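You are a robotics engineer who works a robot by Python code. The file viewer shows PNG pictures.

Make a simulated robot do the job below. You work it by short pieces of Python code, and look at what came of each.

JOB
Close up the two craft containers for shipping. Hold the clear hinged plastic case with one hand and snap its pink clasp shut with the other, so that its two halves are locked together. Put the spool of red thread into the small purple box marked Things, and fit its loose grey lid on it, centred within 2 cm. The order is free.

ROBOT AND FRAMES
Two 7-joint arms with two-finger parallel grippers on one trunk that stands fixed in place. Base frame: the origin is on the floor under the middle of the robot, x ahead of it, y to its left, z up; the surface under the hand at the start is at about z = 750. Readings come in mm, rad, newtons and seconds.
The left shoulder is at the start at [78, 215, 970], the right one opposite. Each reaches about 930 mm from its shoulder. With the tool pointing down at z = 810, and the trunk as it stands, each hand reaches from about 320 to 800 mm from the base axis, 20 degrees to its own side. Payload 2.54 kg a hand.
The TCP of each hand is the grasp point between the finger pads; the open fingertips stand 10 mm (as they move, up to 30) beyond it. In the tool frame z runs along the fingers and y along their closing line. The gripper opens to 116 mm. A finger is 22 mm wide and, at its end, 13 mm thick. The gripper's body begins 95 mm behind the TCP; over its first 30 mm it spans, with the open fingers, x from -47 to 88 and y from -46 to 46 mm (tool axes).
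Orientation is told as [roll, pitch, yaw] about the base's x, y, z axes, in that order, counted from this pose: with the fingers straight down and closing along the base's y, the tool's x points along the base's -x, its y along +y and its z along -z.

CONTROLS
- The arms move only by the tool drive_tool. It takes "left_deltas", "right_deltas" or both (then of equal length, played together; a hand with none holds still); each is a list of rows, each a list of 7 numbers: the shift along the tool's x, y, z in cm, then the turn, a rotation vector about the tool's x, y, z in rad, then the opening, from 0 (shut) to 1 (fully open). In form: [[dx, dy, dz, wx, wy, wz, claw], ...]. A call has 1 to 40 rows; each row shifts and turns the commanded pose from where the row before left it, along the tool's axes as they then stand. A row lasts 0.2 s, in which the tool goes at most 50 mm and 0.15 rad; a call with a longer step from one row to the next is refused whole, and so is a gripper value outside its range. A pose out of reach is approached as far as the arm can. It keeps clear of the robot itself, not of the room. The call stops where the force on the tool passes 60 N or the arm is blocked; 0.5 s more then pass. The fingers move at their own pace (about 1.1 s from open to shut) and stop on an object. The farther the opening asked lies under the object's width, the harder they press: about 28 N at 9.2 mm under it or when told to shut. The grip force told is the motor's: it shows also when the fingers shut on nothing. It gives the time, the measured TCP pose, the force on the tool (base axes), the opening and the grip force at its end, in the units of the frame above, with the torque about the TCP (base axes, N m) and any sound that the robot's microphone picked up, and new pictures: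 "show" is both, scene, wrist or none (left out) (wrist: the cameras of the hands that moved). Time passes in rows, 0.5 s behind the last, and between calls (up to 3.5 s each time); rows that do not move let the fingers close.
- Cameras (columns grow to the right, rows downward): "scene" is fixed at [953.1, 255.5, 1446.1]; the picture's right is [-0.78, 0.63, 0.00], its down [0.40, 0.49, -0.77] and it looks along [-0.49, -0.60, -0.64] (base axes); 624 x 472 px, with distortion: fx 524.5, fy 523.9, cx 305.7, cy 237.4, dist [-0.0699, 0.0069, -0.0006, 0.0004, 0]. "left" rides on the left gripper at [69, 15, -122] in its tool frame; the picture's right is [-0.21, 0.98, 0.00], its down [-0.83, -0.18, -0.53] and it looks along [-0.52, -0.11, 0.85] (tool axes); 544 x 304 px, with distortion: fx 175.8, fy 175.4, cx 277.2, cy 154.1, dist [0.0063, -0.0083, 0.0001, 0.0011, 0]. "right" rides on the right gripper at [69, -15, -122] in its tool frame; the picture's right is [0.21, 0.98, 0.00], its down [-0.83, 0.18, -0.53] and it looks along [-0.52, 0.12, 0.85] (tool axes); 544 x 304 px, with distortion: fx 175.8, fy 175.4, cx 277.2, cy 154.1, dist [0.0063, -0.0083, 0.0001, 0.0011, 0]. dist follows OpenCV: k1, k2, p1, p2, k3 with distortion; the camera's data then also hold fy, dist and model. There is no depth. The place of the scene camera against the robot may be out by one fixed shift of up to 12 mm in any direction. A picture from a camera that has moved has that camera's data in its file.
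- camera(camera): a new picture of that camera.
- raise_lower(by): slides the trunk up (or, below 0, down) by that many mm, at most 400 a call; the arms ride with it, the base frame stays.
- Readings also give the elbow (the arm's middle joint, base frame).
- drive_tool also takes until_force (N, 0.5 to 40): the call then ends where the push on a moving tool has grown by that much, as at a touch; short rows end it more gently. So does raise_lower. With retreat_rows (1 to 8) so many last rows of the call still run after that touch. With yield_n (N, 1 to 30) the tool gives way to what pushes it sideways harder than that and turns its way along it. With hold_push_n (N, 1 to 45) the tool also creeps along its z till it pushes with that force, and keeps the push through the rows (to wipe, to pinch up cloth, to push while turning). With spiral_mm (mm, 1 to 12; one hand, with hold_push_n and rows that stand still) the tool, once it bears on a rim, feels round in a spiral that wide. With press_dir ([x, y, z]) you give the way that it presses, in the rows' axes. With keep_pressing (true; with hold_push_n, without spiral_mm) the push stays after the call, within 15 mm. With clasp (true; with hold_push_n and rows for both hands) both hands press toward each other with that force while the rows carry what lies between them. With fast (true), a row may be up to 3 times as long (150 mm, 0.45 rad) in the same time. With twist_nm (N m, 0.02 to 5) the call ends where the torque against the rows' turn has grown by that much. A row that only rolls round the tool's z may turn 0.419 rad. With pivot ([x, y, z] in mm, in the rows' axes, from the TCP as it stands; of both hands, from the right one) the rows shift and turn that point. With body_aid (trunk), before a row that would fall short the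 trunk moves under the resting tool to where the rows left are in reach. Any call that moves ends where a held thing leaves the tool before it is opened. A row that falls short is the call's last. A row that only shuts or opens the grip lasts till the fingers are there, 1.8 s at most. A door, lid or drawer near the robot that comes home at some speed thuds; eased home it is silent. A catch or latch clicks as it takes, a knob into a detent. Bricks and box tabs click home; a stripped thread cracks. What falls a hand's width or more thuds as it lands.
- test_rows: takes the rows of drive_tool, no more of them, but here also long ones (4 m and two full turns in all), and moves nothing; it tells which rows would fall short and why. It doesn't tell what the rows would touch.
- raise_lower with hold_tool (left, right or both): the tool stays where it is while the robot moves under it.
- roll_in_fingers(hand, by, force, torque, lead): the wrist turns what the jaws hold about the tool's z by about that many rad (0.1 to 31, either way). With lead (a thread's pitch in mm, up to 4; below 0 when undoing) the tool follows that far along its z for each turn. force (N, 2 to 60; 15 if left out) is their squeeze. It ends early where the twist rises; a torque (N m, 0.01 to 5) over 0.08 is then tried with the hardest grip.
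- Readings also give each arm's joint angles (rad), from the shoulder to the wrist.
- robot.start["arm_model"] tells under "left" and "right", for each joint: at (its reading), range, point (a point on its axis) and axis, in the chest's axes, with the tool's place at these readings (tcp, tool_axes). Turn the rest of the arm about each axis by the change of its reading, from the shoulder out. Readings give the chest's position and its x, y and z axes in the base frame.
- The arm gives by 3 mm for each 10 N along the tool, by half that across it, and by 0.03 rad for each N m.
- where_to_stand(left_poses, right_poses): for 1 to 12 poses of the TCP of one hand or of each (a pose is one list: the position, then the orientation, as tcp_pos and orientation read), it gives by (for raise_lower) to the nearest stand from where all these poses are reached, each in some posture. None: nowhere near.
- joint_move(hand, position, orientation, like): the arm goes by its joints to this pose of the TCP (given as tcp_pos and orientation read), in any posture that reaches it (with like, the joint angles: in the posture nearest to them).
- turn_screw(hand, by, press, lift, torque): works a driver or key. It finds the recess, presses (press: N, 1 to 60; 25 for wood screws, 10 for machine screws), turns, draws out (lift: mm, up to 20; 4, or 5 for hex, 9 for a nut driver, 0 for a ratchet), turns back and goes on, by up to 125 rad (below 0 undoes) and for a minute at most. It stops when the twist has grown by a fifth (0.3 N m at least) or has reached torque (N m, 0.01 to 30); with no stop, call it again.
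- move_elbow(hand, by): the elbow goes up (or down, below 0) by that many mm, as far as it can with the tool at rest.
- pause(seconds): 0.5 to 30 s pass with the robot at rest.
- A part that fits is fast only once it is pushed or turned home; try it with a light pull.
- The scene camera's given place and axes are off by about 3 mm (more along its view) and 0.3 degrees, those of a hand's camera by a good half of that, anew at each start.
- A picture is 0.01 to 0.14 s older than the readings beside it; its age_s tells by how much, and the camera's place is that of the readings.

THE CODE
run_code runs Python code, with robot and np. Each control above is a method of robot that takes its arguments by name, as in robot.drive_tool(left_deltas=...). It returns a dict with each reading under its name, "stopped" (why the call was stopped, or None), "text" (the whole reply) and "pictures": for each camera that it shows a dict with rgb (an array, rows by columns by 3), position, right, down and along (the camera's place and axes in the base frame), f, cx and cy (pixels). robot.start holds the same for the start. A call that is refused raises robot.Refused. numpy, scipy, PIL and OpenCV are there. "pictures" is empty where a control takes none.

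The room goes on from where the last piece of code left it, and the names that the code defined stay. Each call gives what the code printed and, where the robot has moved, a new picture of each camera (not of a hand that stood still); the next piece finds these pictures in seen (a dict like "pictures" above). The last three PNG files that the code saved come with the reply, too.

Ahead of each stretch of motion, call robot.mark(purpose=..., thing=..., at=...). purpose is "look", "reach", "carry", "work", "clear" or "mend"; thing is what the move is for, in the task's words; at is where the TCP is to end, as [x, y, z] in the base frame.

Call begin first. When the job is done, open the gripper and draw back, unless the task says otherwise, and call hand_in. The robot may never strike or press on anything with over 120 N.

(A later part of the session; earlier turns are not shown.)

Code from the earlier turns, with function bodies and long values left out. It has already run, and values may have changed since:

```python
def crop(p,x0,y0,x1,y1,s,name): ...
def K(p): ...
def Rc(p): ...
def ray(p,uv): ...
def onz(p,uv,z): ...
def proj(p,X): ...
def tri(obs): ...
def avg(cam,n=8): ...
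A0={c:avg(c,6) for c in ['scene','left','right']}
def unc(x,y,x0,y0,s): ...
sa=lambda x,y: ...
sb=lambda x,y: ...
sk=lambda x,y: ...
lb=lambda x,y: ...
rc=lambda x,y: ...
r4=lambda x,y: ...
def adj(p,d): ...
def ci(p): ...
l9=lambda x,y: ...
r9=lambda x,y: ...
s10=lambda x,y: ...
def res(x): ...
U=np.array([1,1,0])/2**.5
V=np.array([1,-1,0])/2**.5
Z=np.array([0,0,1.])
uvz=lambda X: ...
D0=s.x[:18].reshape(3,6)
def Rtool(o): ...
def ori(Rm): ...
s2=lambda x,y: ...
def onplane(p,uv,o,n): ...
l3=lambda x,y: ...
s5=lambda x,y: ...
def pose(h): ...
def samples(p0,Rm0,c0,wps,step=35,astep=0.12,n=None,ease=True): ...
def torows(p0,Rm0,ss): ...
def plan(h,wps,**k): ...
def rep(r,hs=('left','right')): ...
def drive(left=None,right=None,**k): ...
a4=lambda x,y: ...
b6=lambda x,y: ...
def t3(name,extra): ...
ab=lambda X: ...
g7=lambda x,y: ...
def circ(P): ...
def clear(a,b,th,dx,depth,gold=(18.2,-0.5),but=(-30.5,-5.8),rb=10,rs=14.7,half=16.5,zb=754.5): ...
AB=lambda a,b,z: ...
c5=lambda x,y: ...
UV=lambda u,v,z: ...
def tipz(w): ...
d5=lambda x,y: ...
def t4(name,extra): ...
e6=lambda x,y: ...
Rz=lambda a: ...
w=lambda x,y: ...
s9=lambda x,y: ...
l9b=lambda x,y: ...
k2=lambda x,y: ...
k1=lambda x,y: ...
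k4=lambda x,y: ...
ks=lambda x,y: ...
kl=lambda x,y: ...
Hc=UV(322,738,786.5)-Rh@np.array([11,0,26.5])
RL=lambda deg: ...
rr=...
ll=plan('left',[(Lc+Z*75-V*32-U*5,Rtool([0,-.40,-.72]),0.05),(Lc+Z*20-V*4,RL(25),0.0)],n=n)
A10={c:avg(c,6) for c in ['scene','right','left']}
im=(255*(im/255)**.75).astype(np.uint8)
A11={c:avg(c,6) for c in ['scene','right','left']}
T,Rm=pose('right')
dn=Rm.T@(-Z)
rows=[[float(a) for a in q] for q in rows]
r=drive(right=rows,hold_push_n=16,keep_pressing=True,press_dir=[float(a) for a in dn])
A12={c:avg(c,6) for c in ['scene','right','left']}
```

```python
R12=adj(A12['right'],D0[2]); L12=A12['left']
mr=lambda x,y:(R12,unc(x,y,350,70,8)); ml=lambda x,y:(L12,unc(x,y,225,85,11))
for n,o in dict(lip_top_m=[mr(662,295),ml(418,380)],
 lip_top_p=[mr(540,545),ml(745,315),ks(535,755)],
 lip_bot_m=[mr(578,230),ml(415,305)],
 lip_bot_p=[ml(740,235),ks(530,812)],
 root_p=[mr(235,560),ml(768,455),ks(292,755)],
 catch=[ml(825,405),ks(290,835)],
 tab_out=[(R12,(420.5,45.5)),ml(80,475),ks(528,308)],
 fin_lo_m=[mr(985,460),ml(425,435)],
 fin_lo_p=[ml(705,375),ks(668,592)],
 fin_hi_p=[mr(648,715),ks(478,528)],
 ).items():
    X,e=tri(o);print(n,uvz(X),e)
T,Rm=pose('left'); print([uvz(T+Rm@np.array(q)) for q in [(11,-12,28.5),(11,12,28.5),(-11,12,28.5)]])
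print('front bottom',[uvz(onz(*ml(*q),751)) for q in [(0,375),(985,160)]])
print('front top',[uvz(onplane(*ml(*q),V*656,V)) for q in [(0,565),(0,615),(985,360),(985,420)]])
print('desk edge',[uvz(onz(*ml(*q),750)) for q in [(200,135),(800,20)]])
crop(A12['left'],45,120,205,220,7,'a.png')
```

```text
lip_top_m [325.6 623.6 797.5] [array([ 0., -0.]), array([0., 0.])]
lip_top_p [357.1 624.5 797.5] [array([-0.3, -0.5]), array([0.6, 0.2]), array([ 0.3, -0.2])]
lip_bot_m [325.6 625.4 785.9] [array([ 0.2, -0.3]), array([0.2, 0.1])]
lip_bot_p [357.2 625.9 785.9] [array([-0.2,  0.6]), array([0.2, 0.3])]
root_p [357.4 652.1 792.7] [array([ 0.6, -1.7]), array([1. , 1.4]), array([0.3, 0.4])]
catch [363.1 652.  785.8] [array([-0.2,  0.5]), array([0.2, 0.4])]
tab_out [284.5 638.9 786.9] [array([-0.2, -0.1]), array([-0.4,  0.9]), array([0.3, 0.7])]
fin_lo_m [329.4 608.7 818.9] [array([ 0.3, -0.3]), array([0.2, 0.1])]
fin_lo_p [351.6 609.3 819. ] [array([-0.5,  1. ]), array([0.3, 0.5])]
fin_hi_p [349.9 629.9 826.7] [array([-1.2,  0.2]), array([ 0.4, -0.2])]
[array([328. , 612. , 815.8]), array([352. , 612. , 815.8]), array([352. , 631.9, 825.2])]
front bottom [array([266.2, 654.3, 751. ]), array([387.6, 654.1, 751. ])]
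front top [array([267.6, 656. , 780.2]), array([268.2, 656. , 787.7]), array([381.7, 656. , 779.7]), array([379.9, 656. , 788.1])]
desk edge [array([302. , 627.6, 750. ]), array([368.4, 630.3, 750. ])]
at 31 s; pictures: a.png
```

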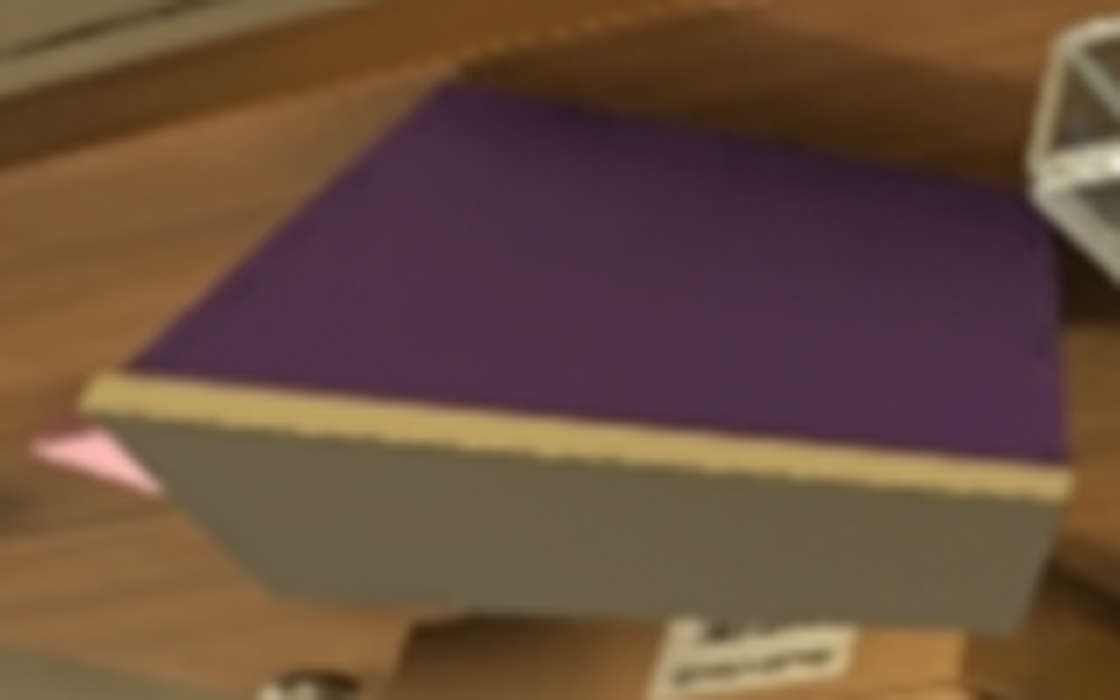

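```python
def lip(deg,H=(651.5,791.3),p=(625,797.6)):
    d=np.array(p)-H; a=np.radians(deg); c,s_=np.cos(a),np.sin(a)
    return np.array(H)+np.array([c*d[0]-s_*d[1],s_*d[0]+c*d[1]])
def lp(vz,tilt,x,u=341.2): return (UV(u,vz[0],vz[1])-RL(tilt)@np.array([x,0,27.5]),RL(tilt),0.0)
print(lip(45),lip(80))
T,Rm=pose('left')
first=lp(lip(0),27,1.5)
ss=[(T+(first[0]-T)*f,RL(25+2*f),0.0) for f in (.25,.5,.75,1)]+[lp(lip(d),27+d*.52,1.5+d/60) for d in np.linspace(5,45,9)]
robot.mark(purpose='work',thing='pink clasp',at=[float(x) for x in lp(lip(80),68,3)[0]])
r=drive(left=torows(T,Rm,ss),until_force=8); rep(r,['right'])
def look():
    A={c:avg(c,5) for c in ['scene','right','left']}
    crop(A['left'],225,85,335,165,9,'a.png'); crop(A['scene'],215,295,285,365,14,'b.png'); crop(A['right'],350,70,480,190,8,'c.png'); return A
A13=look()
```

```text
[628.30689758 777.01644302] [640.69403445 766.29657806]
t 34.5 stopped None
left [672.2, -189.9, 794.0] [341.  609.6 794. ] [-0.007, -0.883, -0.78] F [-0.2, -0.7, 0.4] M [-0.01, -0.02, -0.04] w 0.0 23.4 q [1.632, 0.168, -1.728, 1.447, 1.065, -0.7, 0.796] elb [426.7, 252.4, 987.9]
right_still pressing with 16
left joints allow a turn about the tool's z of [5.411, -3.142]
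t 34.5 stopped None
right [753.0, -292.3, 819.5] [325.8 739.1 819.5] [0.002, -0.312, 0.328] F [-2.2, -1.9, 15.1] M [-0.08, 0.05, 0.01] w 53.6 3.9 q [-1.147, 2.557, 0.911, 1.03, 2.103, -1.115, -0.045] elb [354.7, -398.9, 1081.7]
right_still pressing with 16
left joints allow a turn about the tool's z of [5.411, -3.142]
at 34 s; pictures: scene, left, a.png, b.png, c.png
```

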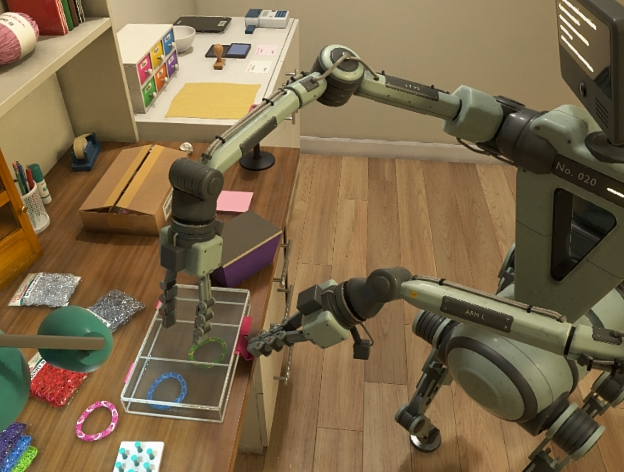

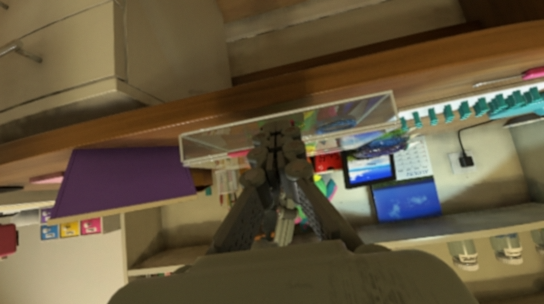

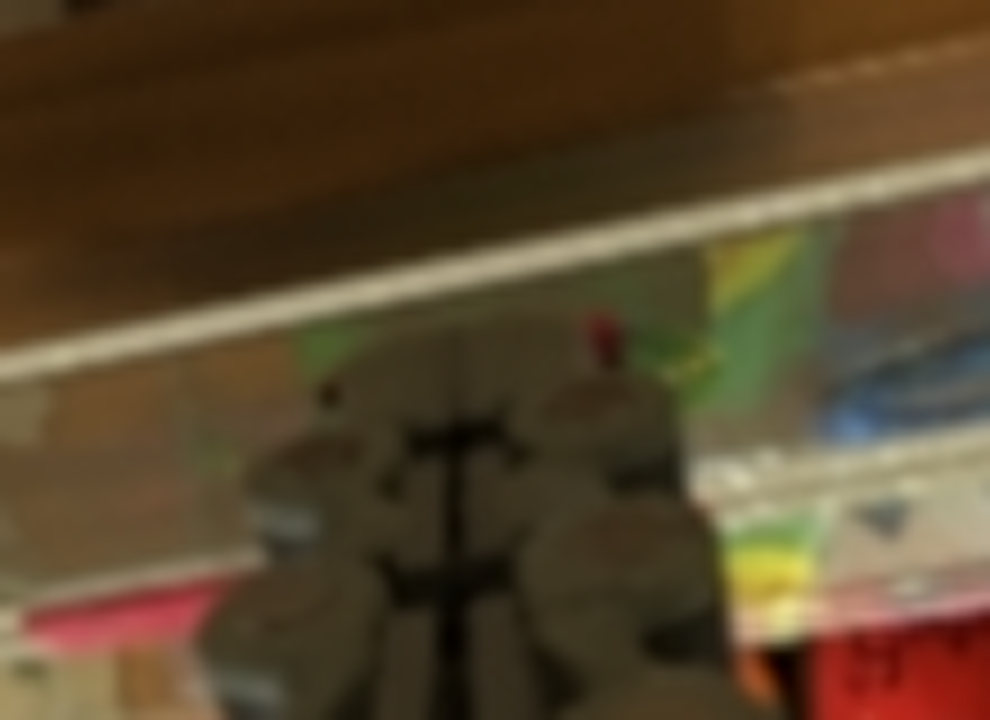

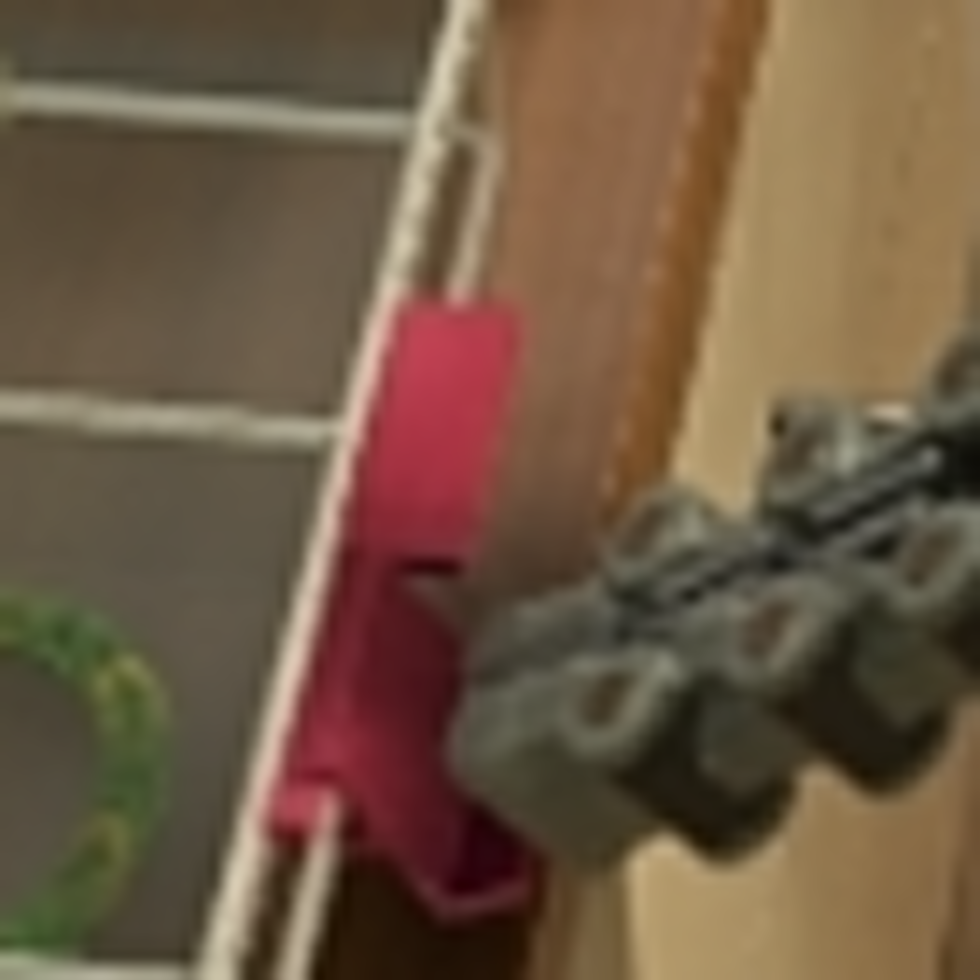

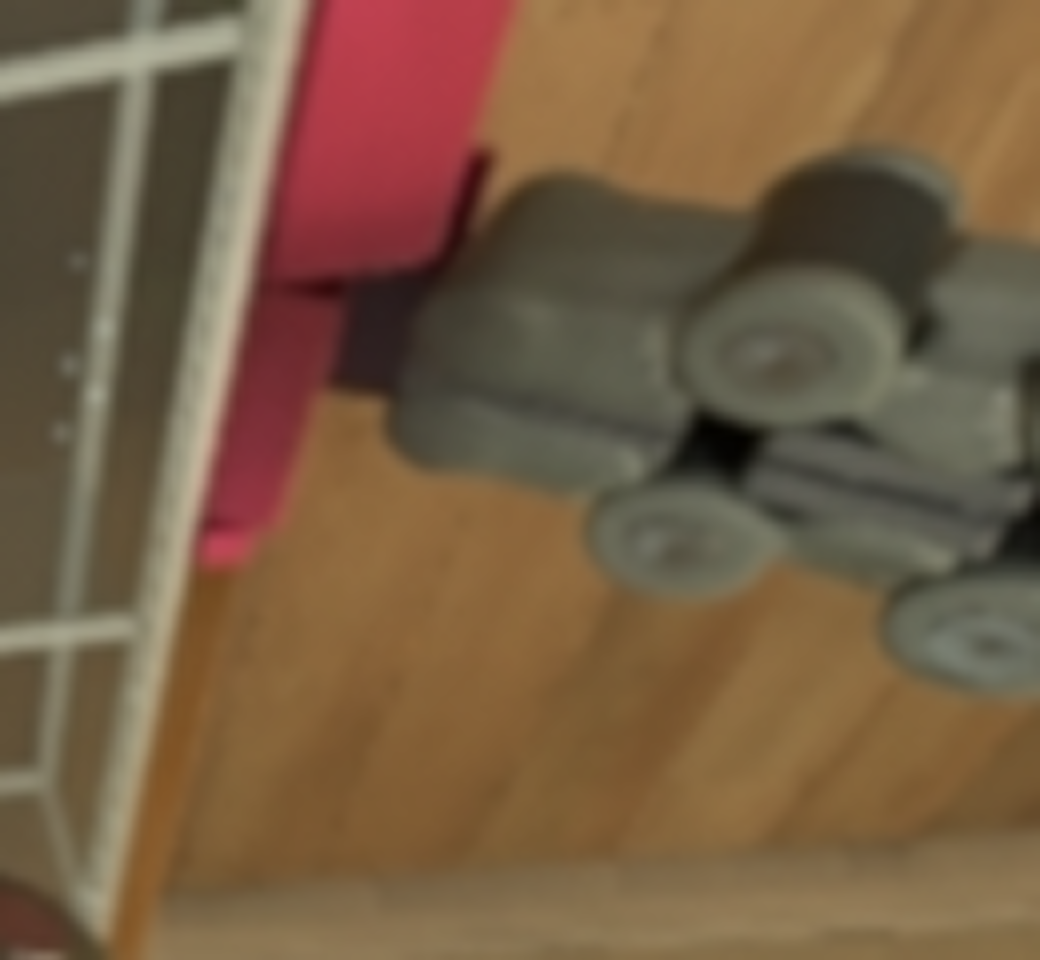

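```python
f=lambda q:uvz(onplane(*ks(*q),U*357.3,U))[1:]
P_a=np.array([f((292,755)),f((530,812)),f((540,755))]); P_b=np.array([f((345,762)),f((445,922)),f((527,900))])
print(P_a,P_b)
ca,cb=P_a.mean(0),P_b.mean(0); Hm=(P_a-ca).T@(P_b-cb); ang=np.arctan2(Hm[0,1]-Hm[1,0],Hm[0,0]+Hm[1,1]); Rr=np.array([[np.cos(ang),-np.sin(ang)],[np.sin(ang),np.cos(ang)]])
print(np.degrees(ang),np.linalg.solve(np.eye(2)-Rr,cb-Rr@ca))
R13=adj(A13['right'],D0[2]); L13=A13['left']
g=lambda q,u:uvz(onplane(R13,unc(*q,350,70,8),U*u,U))
print('lip',g((495,148),325.6),'root',g((347,295),325.6),g((275,522),357.3))
print('lip left cam',uvz(tri([(L13,unc(615,312,225,85,9)),ks(445,922)])[0]))
print('finger',[uvz(onplane(*ks(*q),U*352.5,U)) for q in [(600,878),(445,765)]])
T,Rm=pose('left'); print([uvz(T+Rm@np.array(q)) for q in [(11,12,27.5),(-11,12,27.5)]])
for d in (45,60,70,80,85): print(d,lip(d,H=(653.3,786)))
crop(A13['left'],35,130,215,235,6,'a.png')
```

```text
[[652.6 793.5]
 [626.2 786.9]
 [624.3 797.2]] [[646.6 793. ]
 [637.4 765.4]
 [627.6 770.8]]
56.76419092860545 [650.7134708  787.08869494]
lip [325.6 626.9 770.8] root [325.6 647.1 790.8] [357.3 647.7 789.9]
lip left cam [357.6 637.3 766.5]
finger [array([352.5, 620.1, 769.7]), array([352.5, 636.6, 787.8])]
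[array([352.9, 623.9, 768. ]), array([353. , 637.8, 785. ])]
45 [625.08643943 774.19131675]
60 [629.10410532 767.29148107]
70 [632.72039554 763.37413249]
80 [636.96198664 760.14425945]
85 [639.27763398 758.81869666]
at 34 s; pictures: a.png
```

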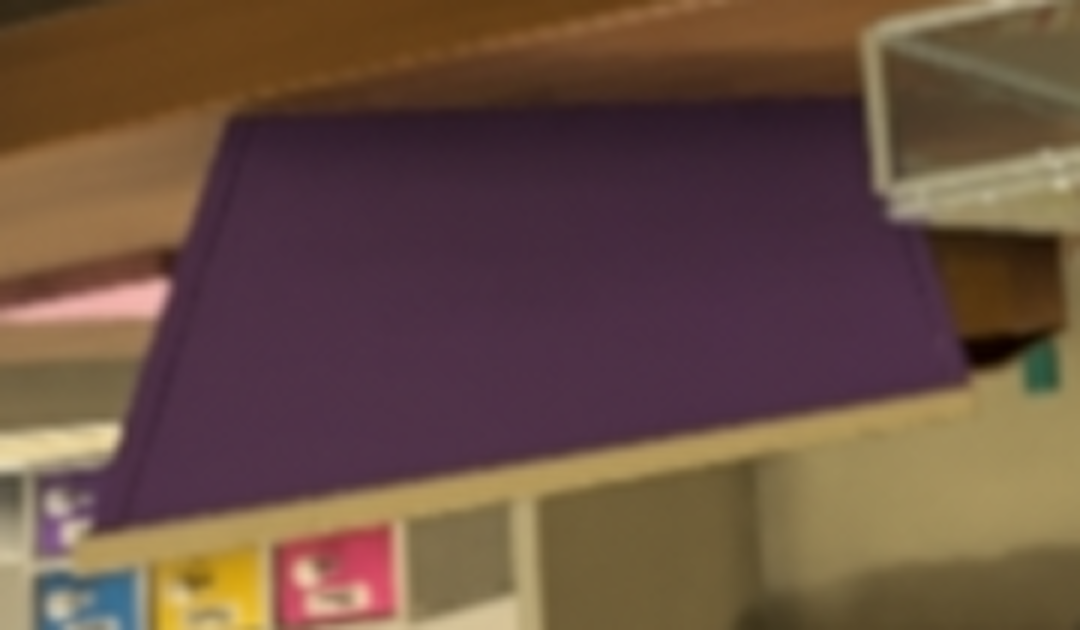

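```python
T,Rm=pose('left')
ss=[lp((629.8,767.8),54,5.5),lp((632.8,764.8),58,5),lp((635,763.2),61,4.7),lp((636.6,762.2),63,4.5)]+[lp((636.6+1.3*i,762.2-.55*i),63,4.5) for i in range(1,8)]
r=drive(left=torows(T,Rm,ss),until_force=15); rep(r,['right']); print(r['text'][-400:])
A14=look()
```

```text
t 37.4 stopped stopped in row 11 (left hand): the force on the tool changed by as much as was asked; the commanded pose now lies on the row's line, as far along as the tool got
left [677.7, -193.6, 779.2] [342.3 616.1 779.2] [0.015, -1.098, -0.798] F [-2.3, 3.1, 1.6] M [-0.01, 0.01, 0.01] w 0.0 22.2 q [1.477, 0.22, -1.679, 1.515, 0.583, -0.602, 1.058] elb [422.5, 274.5, 929.2]
right_still pressing with 16
left joints allow a turn about the tool's z of [5.76, -3.316]
heard click
stopped in row 11 (left hand) the force on the tool changed by as much as was asked; the commanded pose now lies on the row's line, as far along as the tool got
t 37.4 stopped stopped in row 11 (left hand): the force on the tool changed by as much as was asked; the commanded pose now lies on the row's line, as far along as the tool got
right [753.9, -293.6, 819.2] [325.5 740.7 819.2] [-0.007, -0.315, 0.326] F [1.8, -3.3, 15.4] M [-0.2, -0.07, -0.04] w 53.6 4.1 q [-1.141, 2.557, 0.911, 1.028, 2.1, -1.114, -0.042] elb [360.0, -394.0, 1081.0]
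right_still pressing with 16
left joints allow a turn about the tool's z of [5.76, -3.316]
heard click
stopped in row 11 (left hand) the force on the tool changed by as much as was asked; the commanded pose now lies on the row's line, as far along as the tool got
.0]
left joints allow a turn about the tool's z of: [5.76, -3.316]
trunk travel left (down, up): [-203.0, 86.0]
chest position: [46.7, -0.2, 967.3]
chest axes: [[1.0, 0.0, 0.0021], [0.0, 1.0, -0.0008], [-0.0021, 0.0008, 1.0]]
heard: click
stopped in row 11 (left hand): the force on the tool changed by as much as was asked; the commanded pose now lies on the row's line, as far along as the tool got
at 37 s; pictures: scene, left, a.png, b.png, c.png
```

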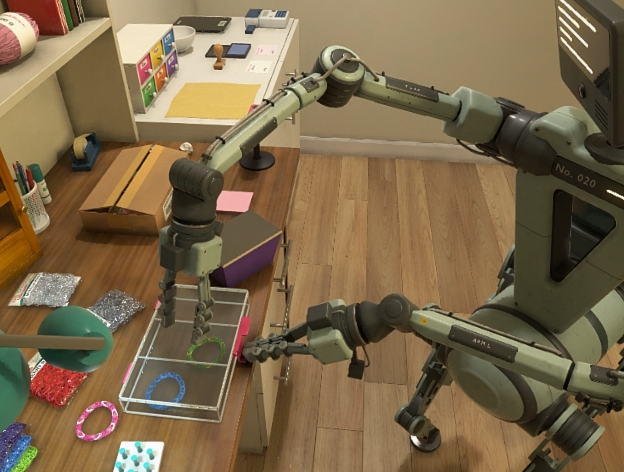

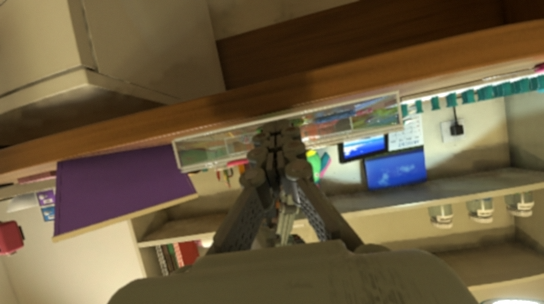

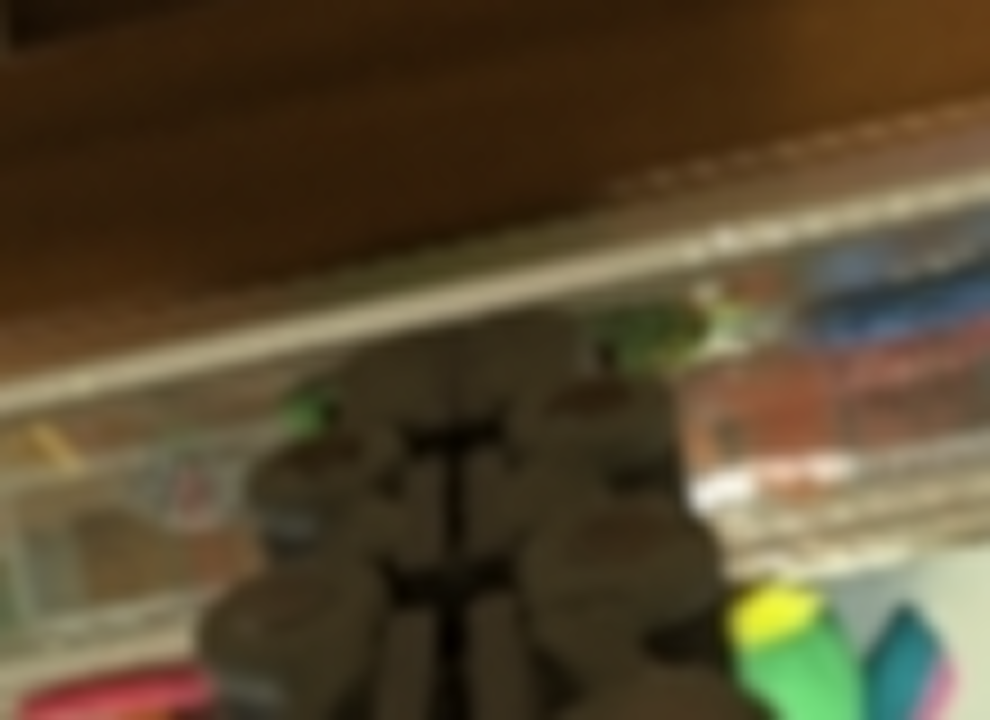

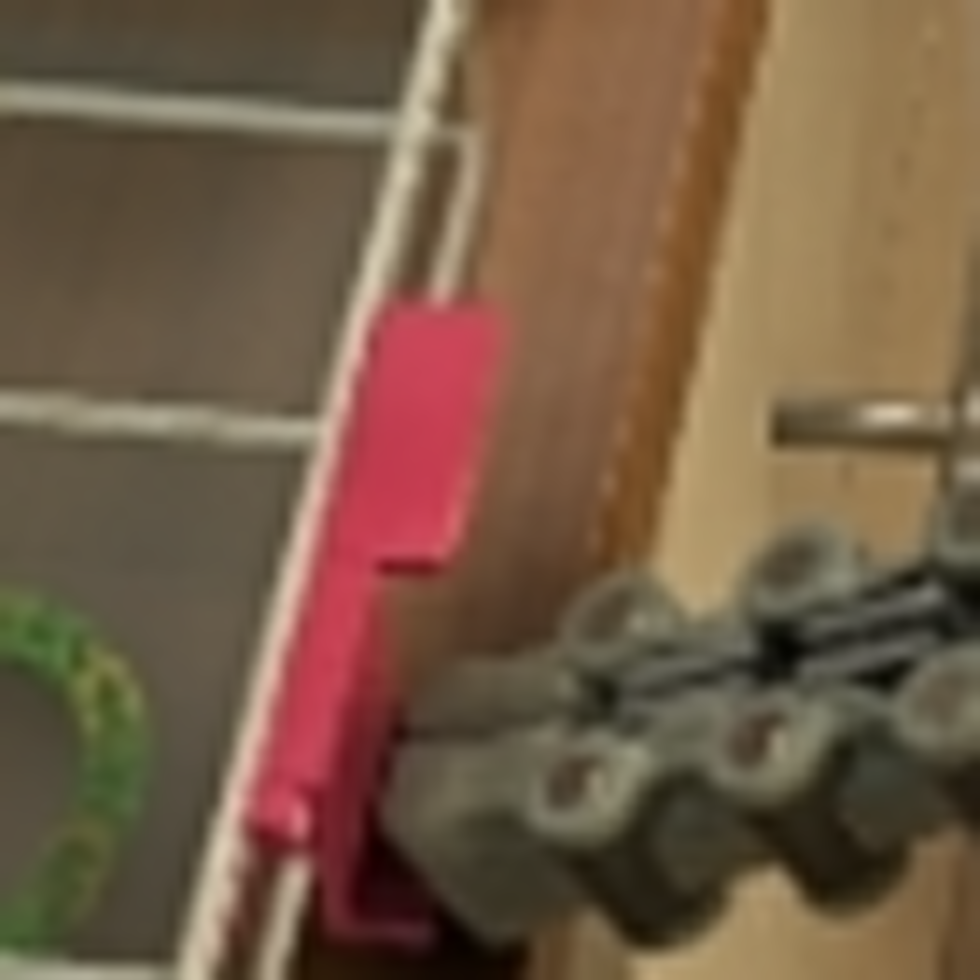

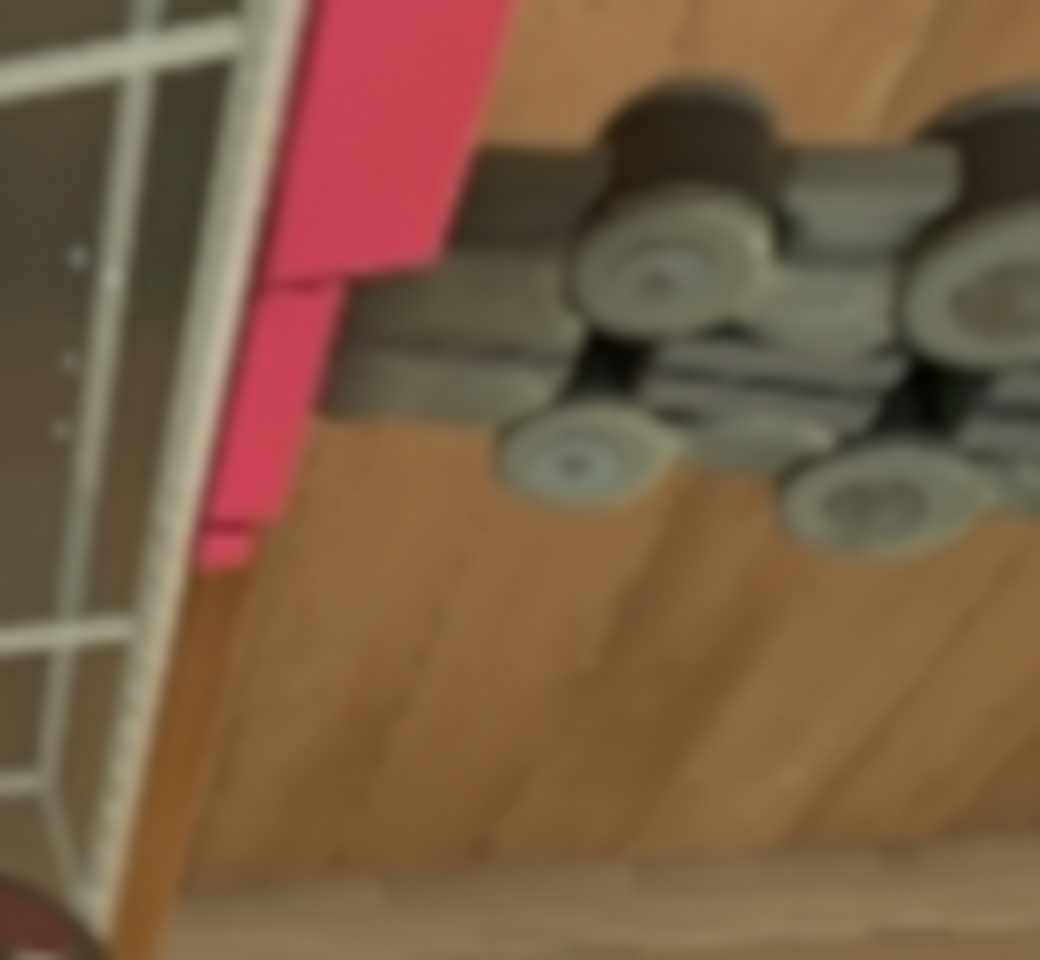

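```python
print('flap',f((322,790)),f((330,935)),f((430,942)))
T,Rm=pose('left')
p=T-V*62+Z*30
robot.mark(purpose='clear',thing='pink clasp',at=[float(x) for x in p])
r=drive(left=plan('left',[(T-Rm[:,2]*15,Rm,0.0),(p,RL(60),0.6)],n=5)); rep(r,['right'])
A15={c:avg(c,6) for c in ['scene','right','left']}
im=A15['left']['rgb'].astype(float); im=(255*(im/255)**.7).astype(np.uint8)
crop(im,225,90,335,160,10,'a.png'); crop(A15['scene'],215,300,285,370,14,'b.png'); crop(A15['right'],350,70,480,190,8,'c.png')
```

```text
flap [649.7 787.7] [651.1 761.1] [639.4 761.5]
t 38.9 stopped None
left [634.0, -152.0, 807.2] [340.8 555.8 807.2] [-0.008, -1.045, -0.779] F [0.4, 0.1, -0.2] M [0.0, 0.02, -0.02] w 69.5 0.0 q [1.55, 0.367, -1.663, 1.756, 0.688, -0.712, 1.045] elb [412.2, 320.6, 956.5]
right_still pressing with 16
left joints allow a turn about the tool's z of [5.76, -3.316]
t 38.9 stopped None
right [753.9, -293.6, 819.2] [325.5 740.7 819.2] [-0.007, -0.314, 0.328] F [0.9, -3.0, 16.1] M [-0.21, -0.02, -0.04] w 53.6 3.6 q [-1.141, 2.557, 0.911, 1.028, 2.1, -1.115, -0.042] elb [360.0, -394.0, 1081.0]
right_still pressing with 16
left joints allow a turn about the tool's z of [5.76, -3.316]
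at 39 s; pictures: scene, left, a.png, b.png, c.png
```

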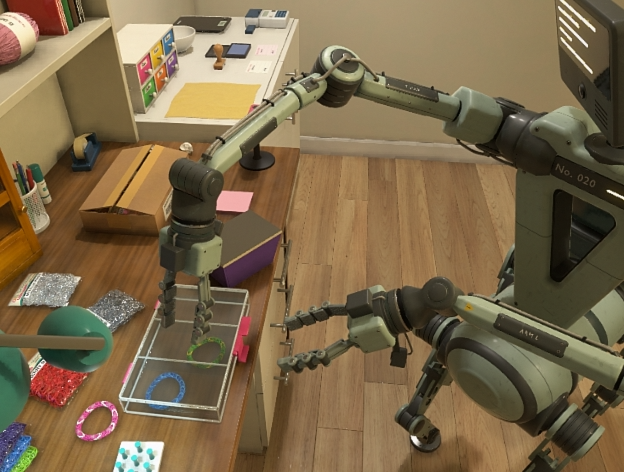

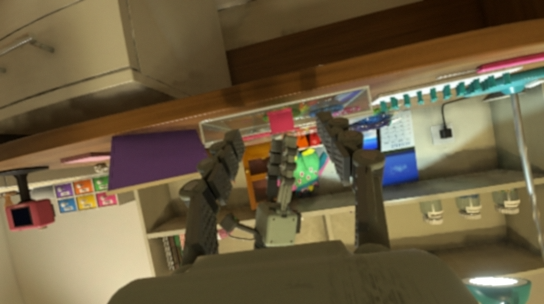

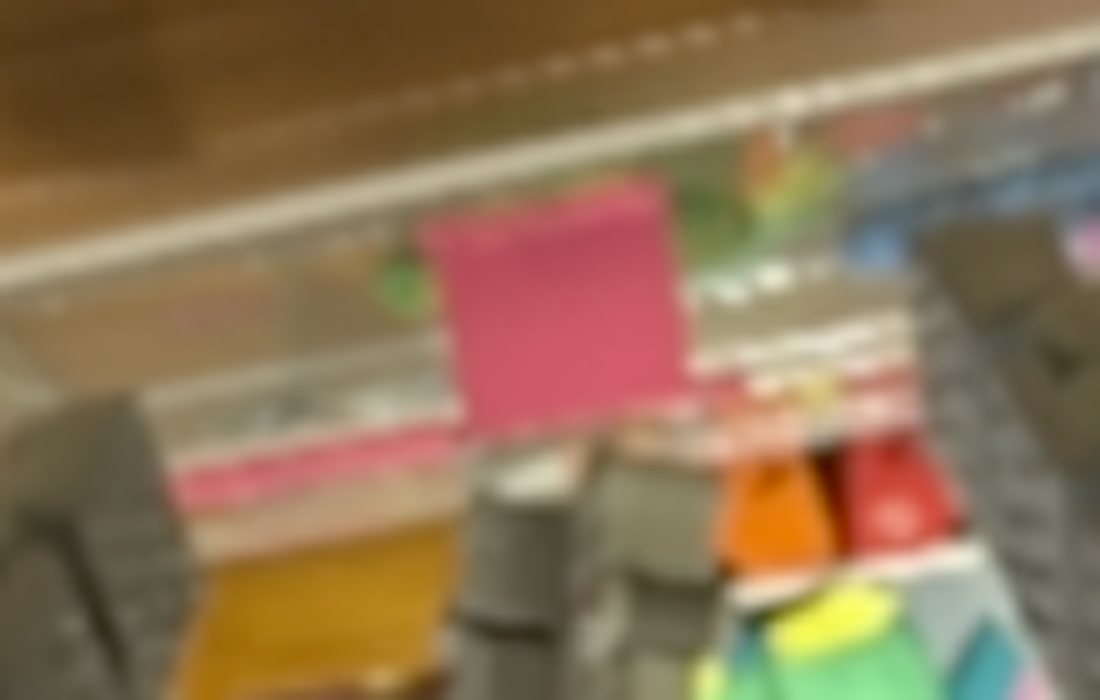

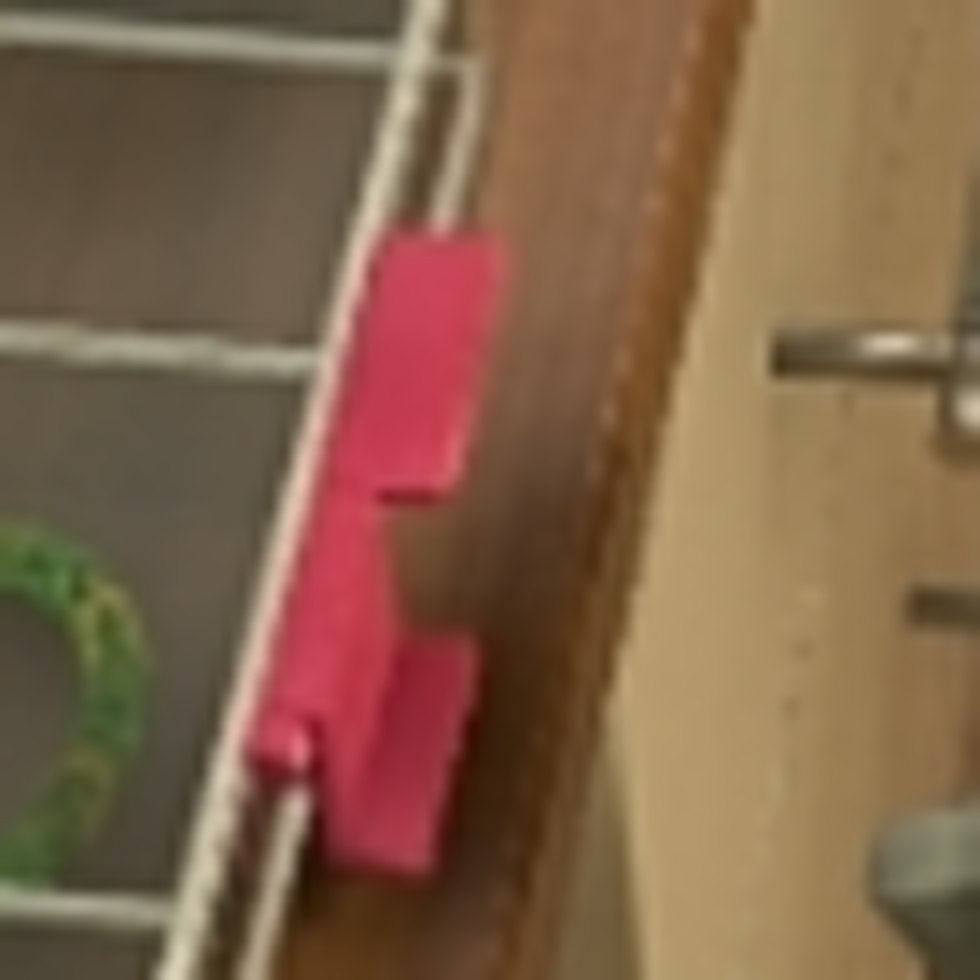

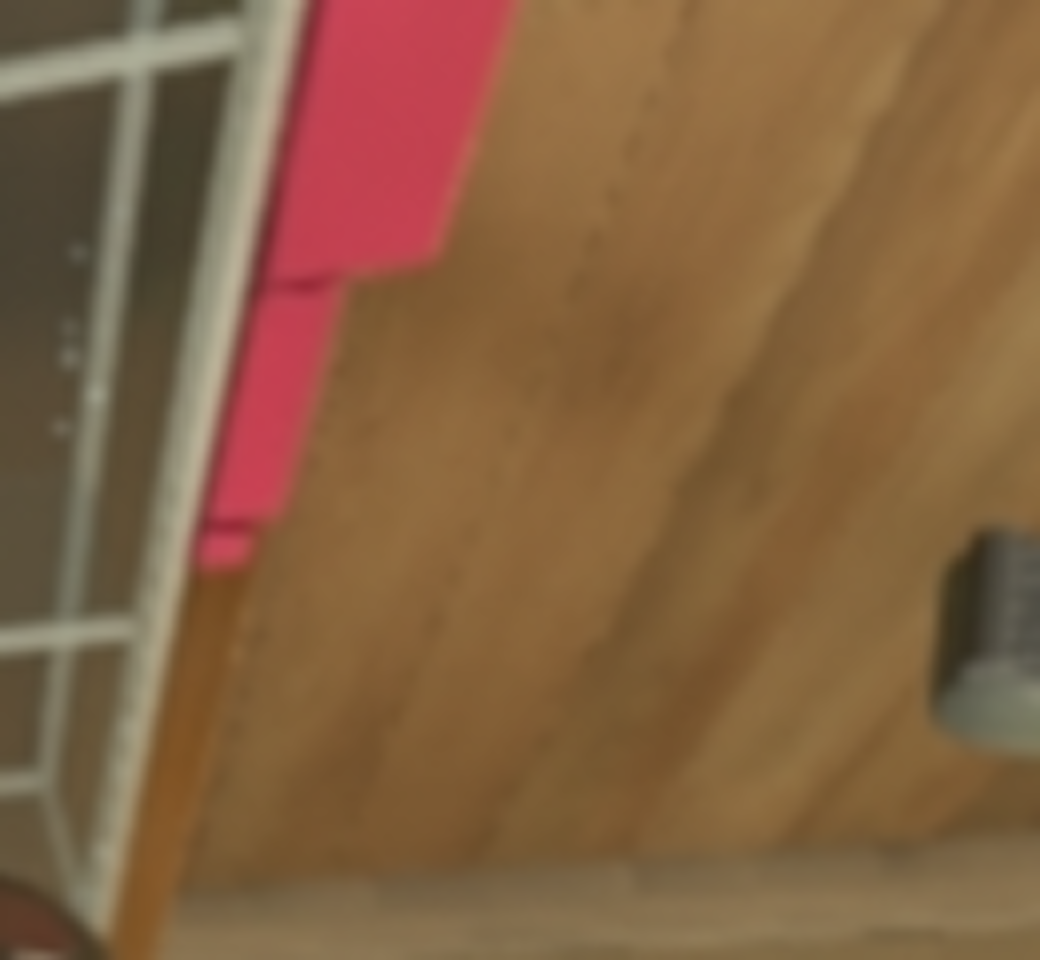

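```python
T,Rm=pose('right'); Tl,Rl=pose('left')
pe=T+np.array([-70,-45,140])
rr=plan('right',[(T+Z*35,Rm,.5),(pe,Rm,1.0)],n=8)
ll=plan('left',[(Tl-V*55+Z*90+U*10,RL(45),1.0)],n=8)
t=robot.test_rows(right_deltas=rr,left_deltas=ll)['text']; print(t); assert 'every row' in t
robot.mark(purpose='clear',thing='clear hinged plastic case',at=[float(x) for x in pe])
r=drive(left=ll,right=rr)
A16={c:avg(c,6) for c in ['scene','right','left']}
crop(A16['scene'],105,195,305,435,4.5,'a.png')
d=np.abs(A16['scene']['rgb'].astype(int)-A0['scene']['rgb']).clip(0,85)*3
crop(np.hstack([A0['scene']['rgb'][90:,:320],A16['scene']['rgb'][90:,:320]]),0,0,640,382,2,'b.png')
crop(A16['right'],150,0,450,200,3.5,'c.png')
print('lid corners',[ab(onz(*s9(*q),829)) for q in [(590,180),(62,466),(345,692)]])
print('lid change',np.abs(A16['scene']['rgb'][215:275,192:270].astype(int)-A10['scene']['rgb'][215:275,192:270]).mean())
```

```text
every row is in reach
t 41.7 stopped None
left [601.6, -105.1, 897.3] [351.1 499.7 897.3] [0.004, -0.788, -0.787] F [0.0, 1.4, -0.1] M [0.0, 0.02, 0.01] w 115.8 0.1 q [1.873, 0.421, -1.648, 1.785, 1.351, -0.922, 0.738] elb [388.9, 339.4, 1059.8]
right [683.5, -339.2, 948.4] [243.5 723.2 948.4] [0.007, -0.304, 0.326] F [0.3, 0.1, 0.1] M [-0.04, 0.02, 0.03] w 115.7 0.0 q [-0.864, 2.393, 0.932, 1.173, 2.091, -1.363, -0.047] elb [289.3, -441.6, 1130.9]
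left joints allow a turn about the tool's z of [3.665, -3.142]
right joints allow a turn about the tool's z of [3.142, -2.967]
lid corners [array([-70. , -45.5, 829. ]), array([ 70. , -46.1, 829. ]), array([ 70.7,  48.7, 829. ])]
lid change 4.456837606837607
at 42 s; pictures: scene, right, left, a.png, b.png, c.png
```

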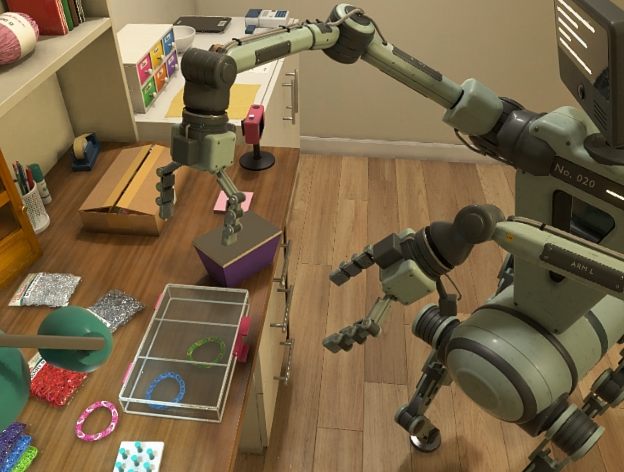

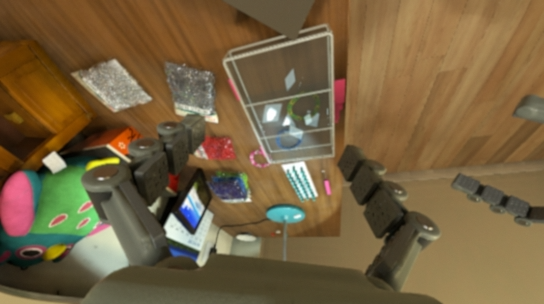

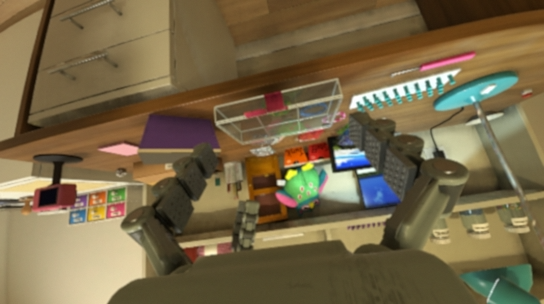

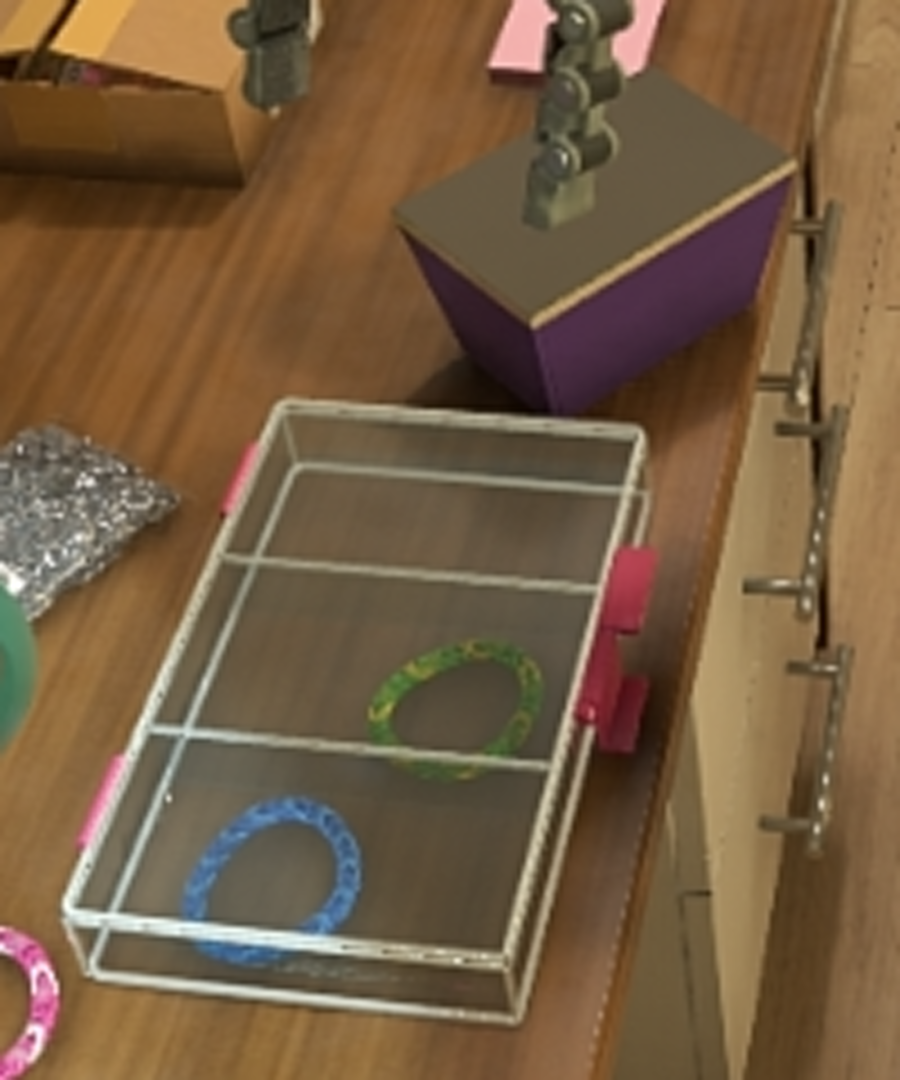

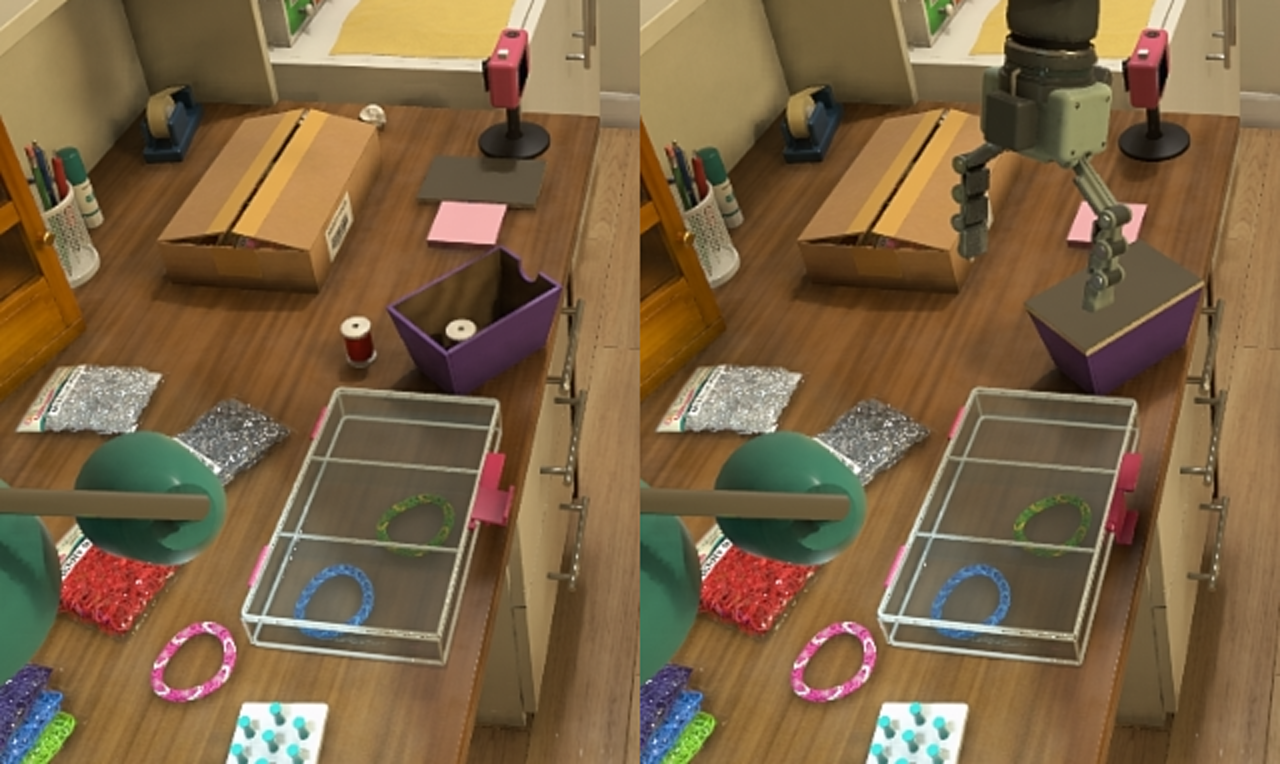

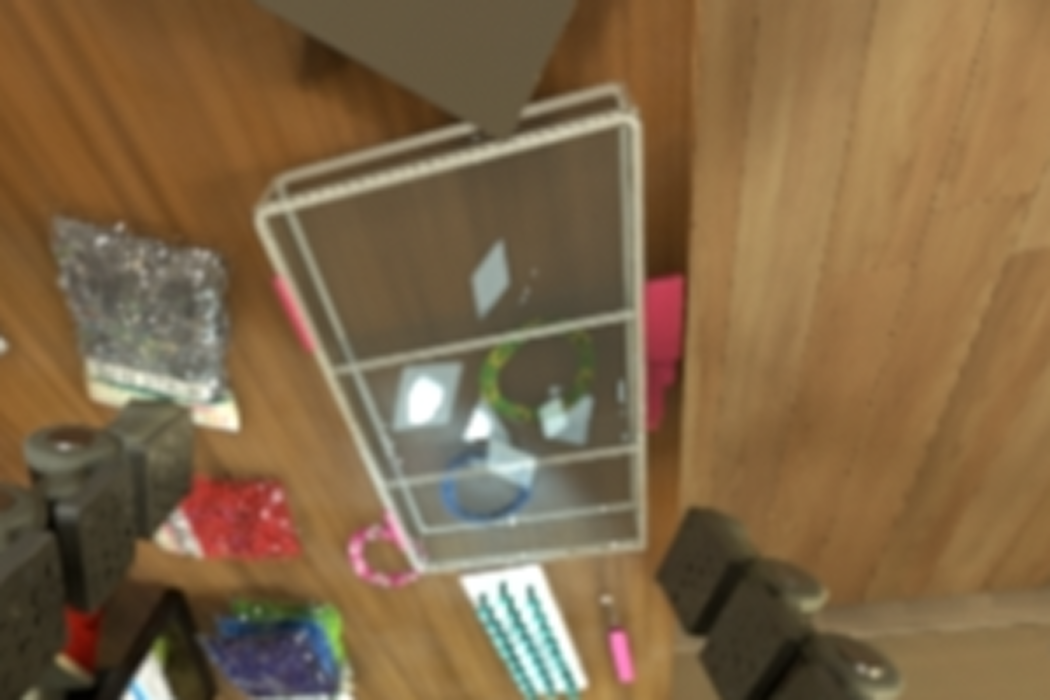

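Request:
hand_in()

```text
Handed in.
```

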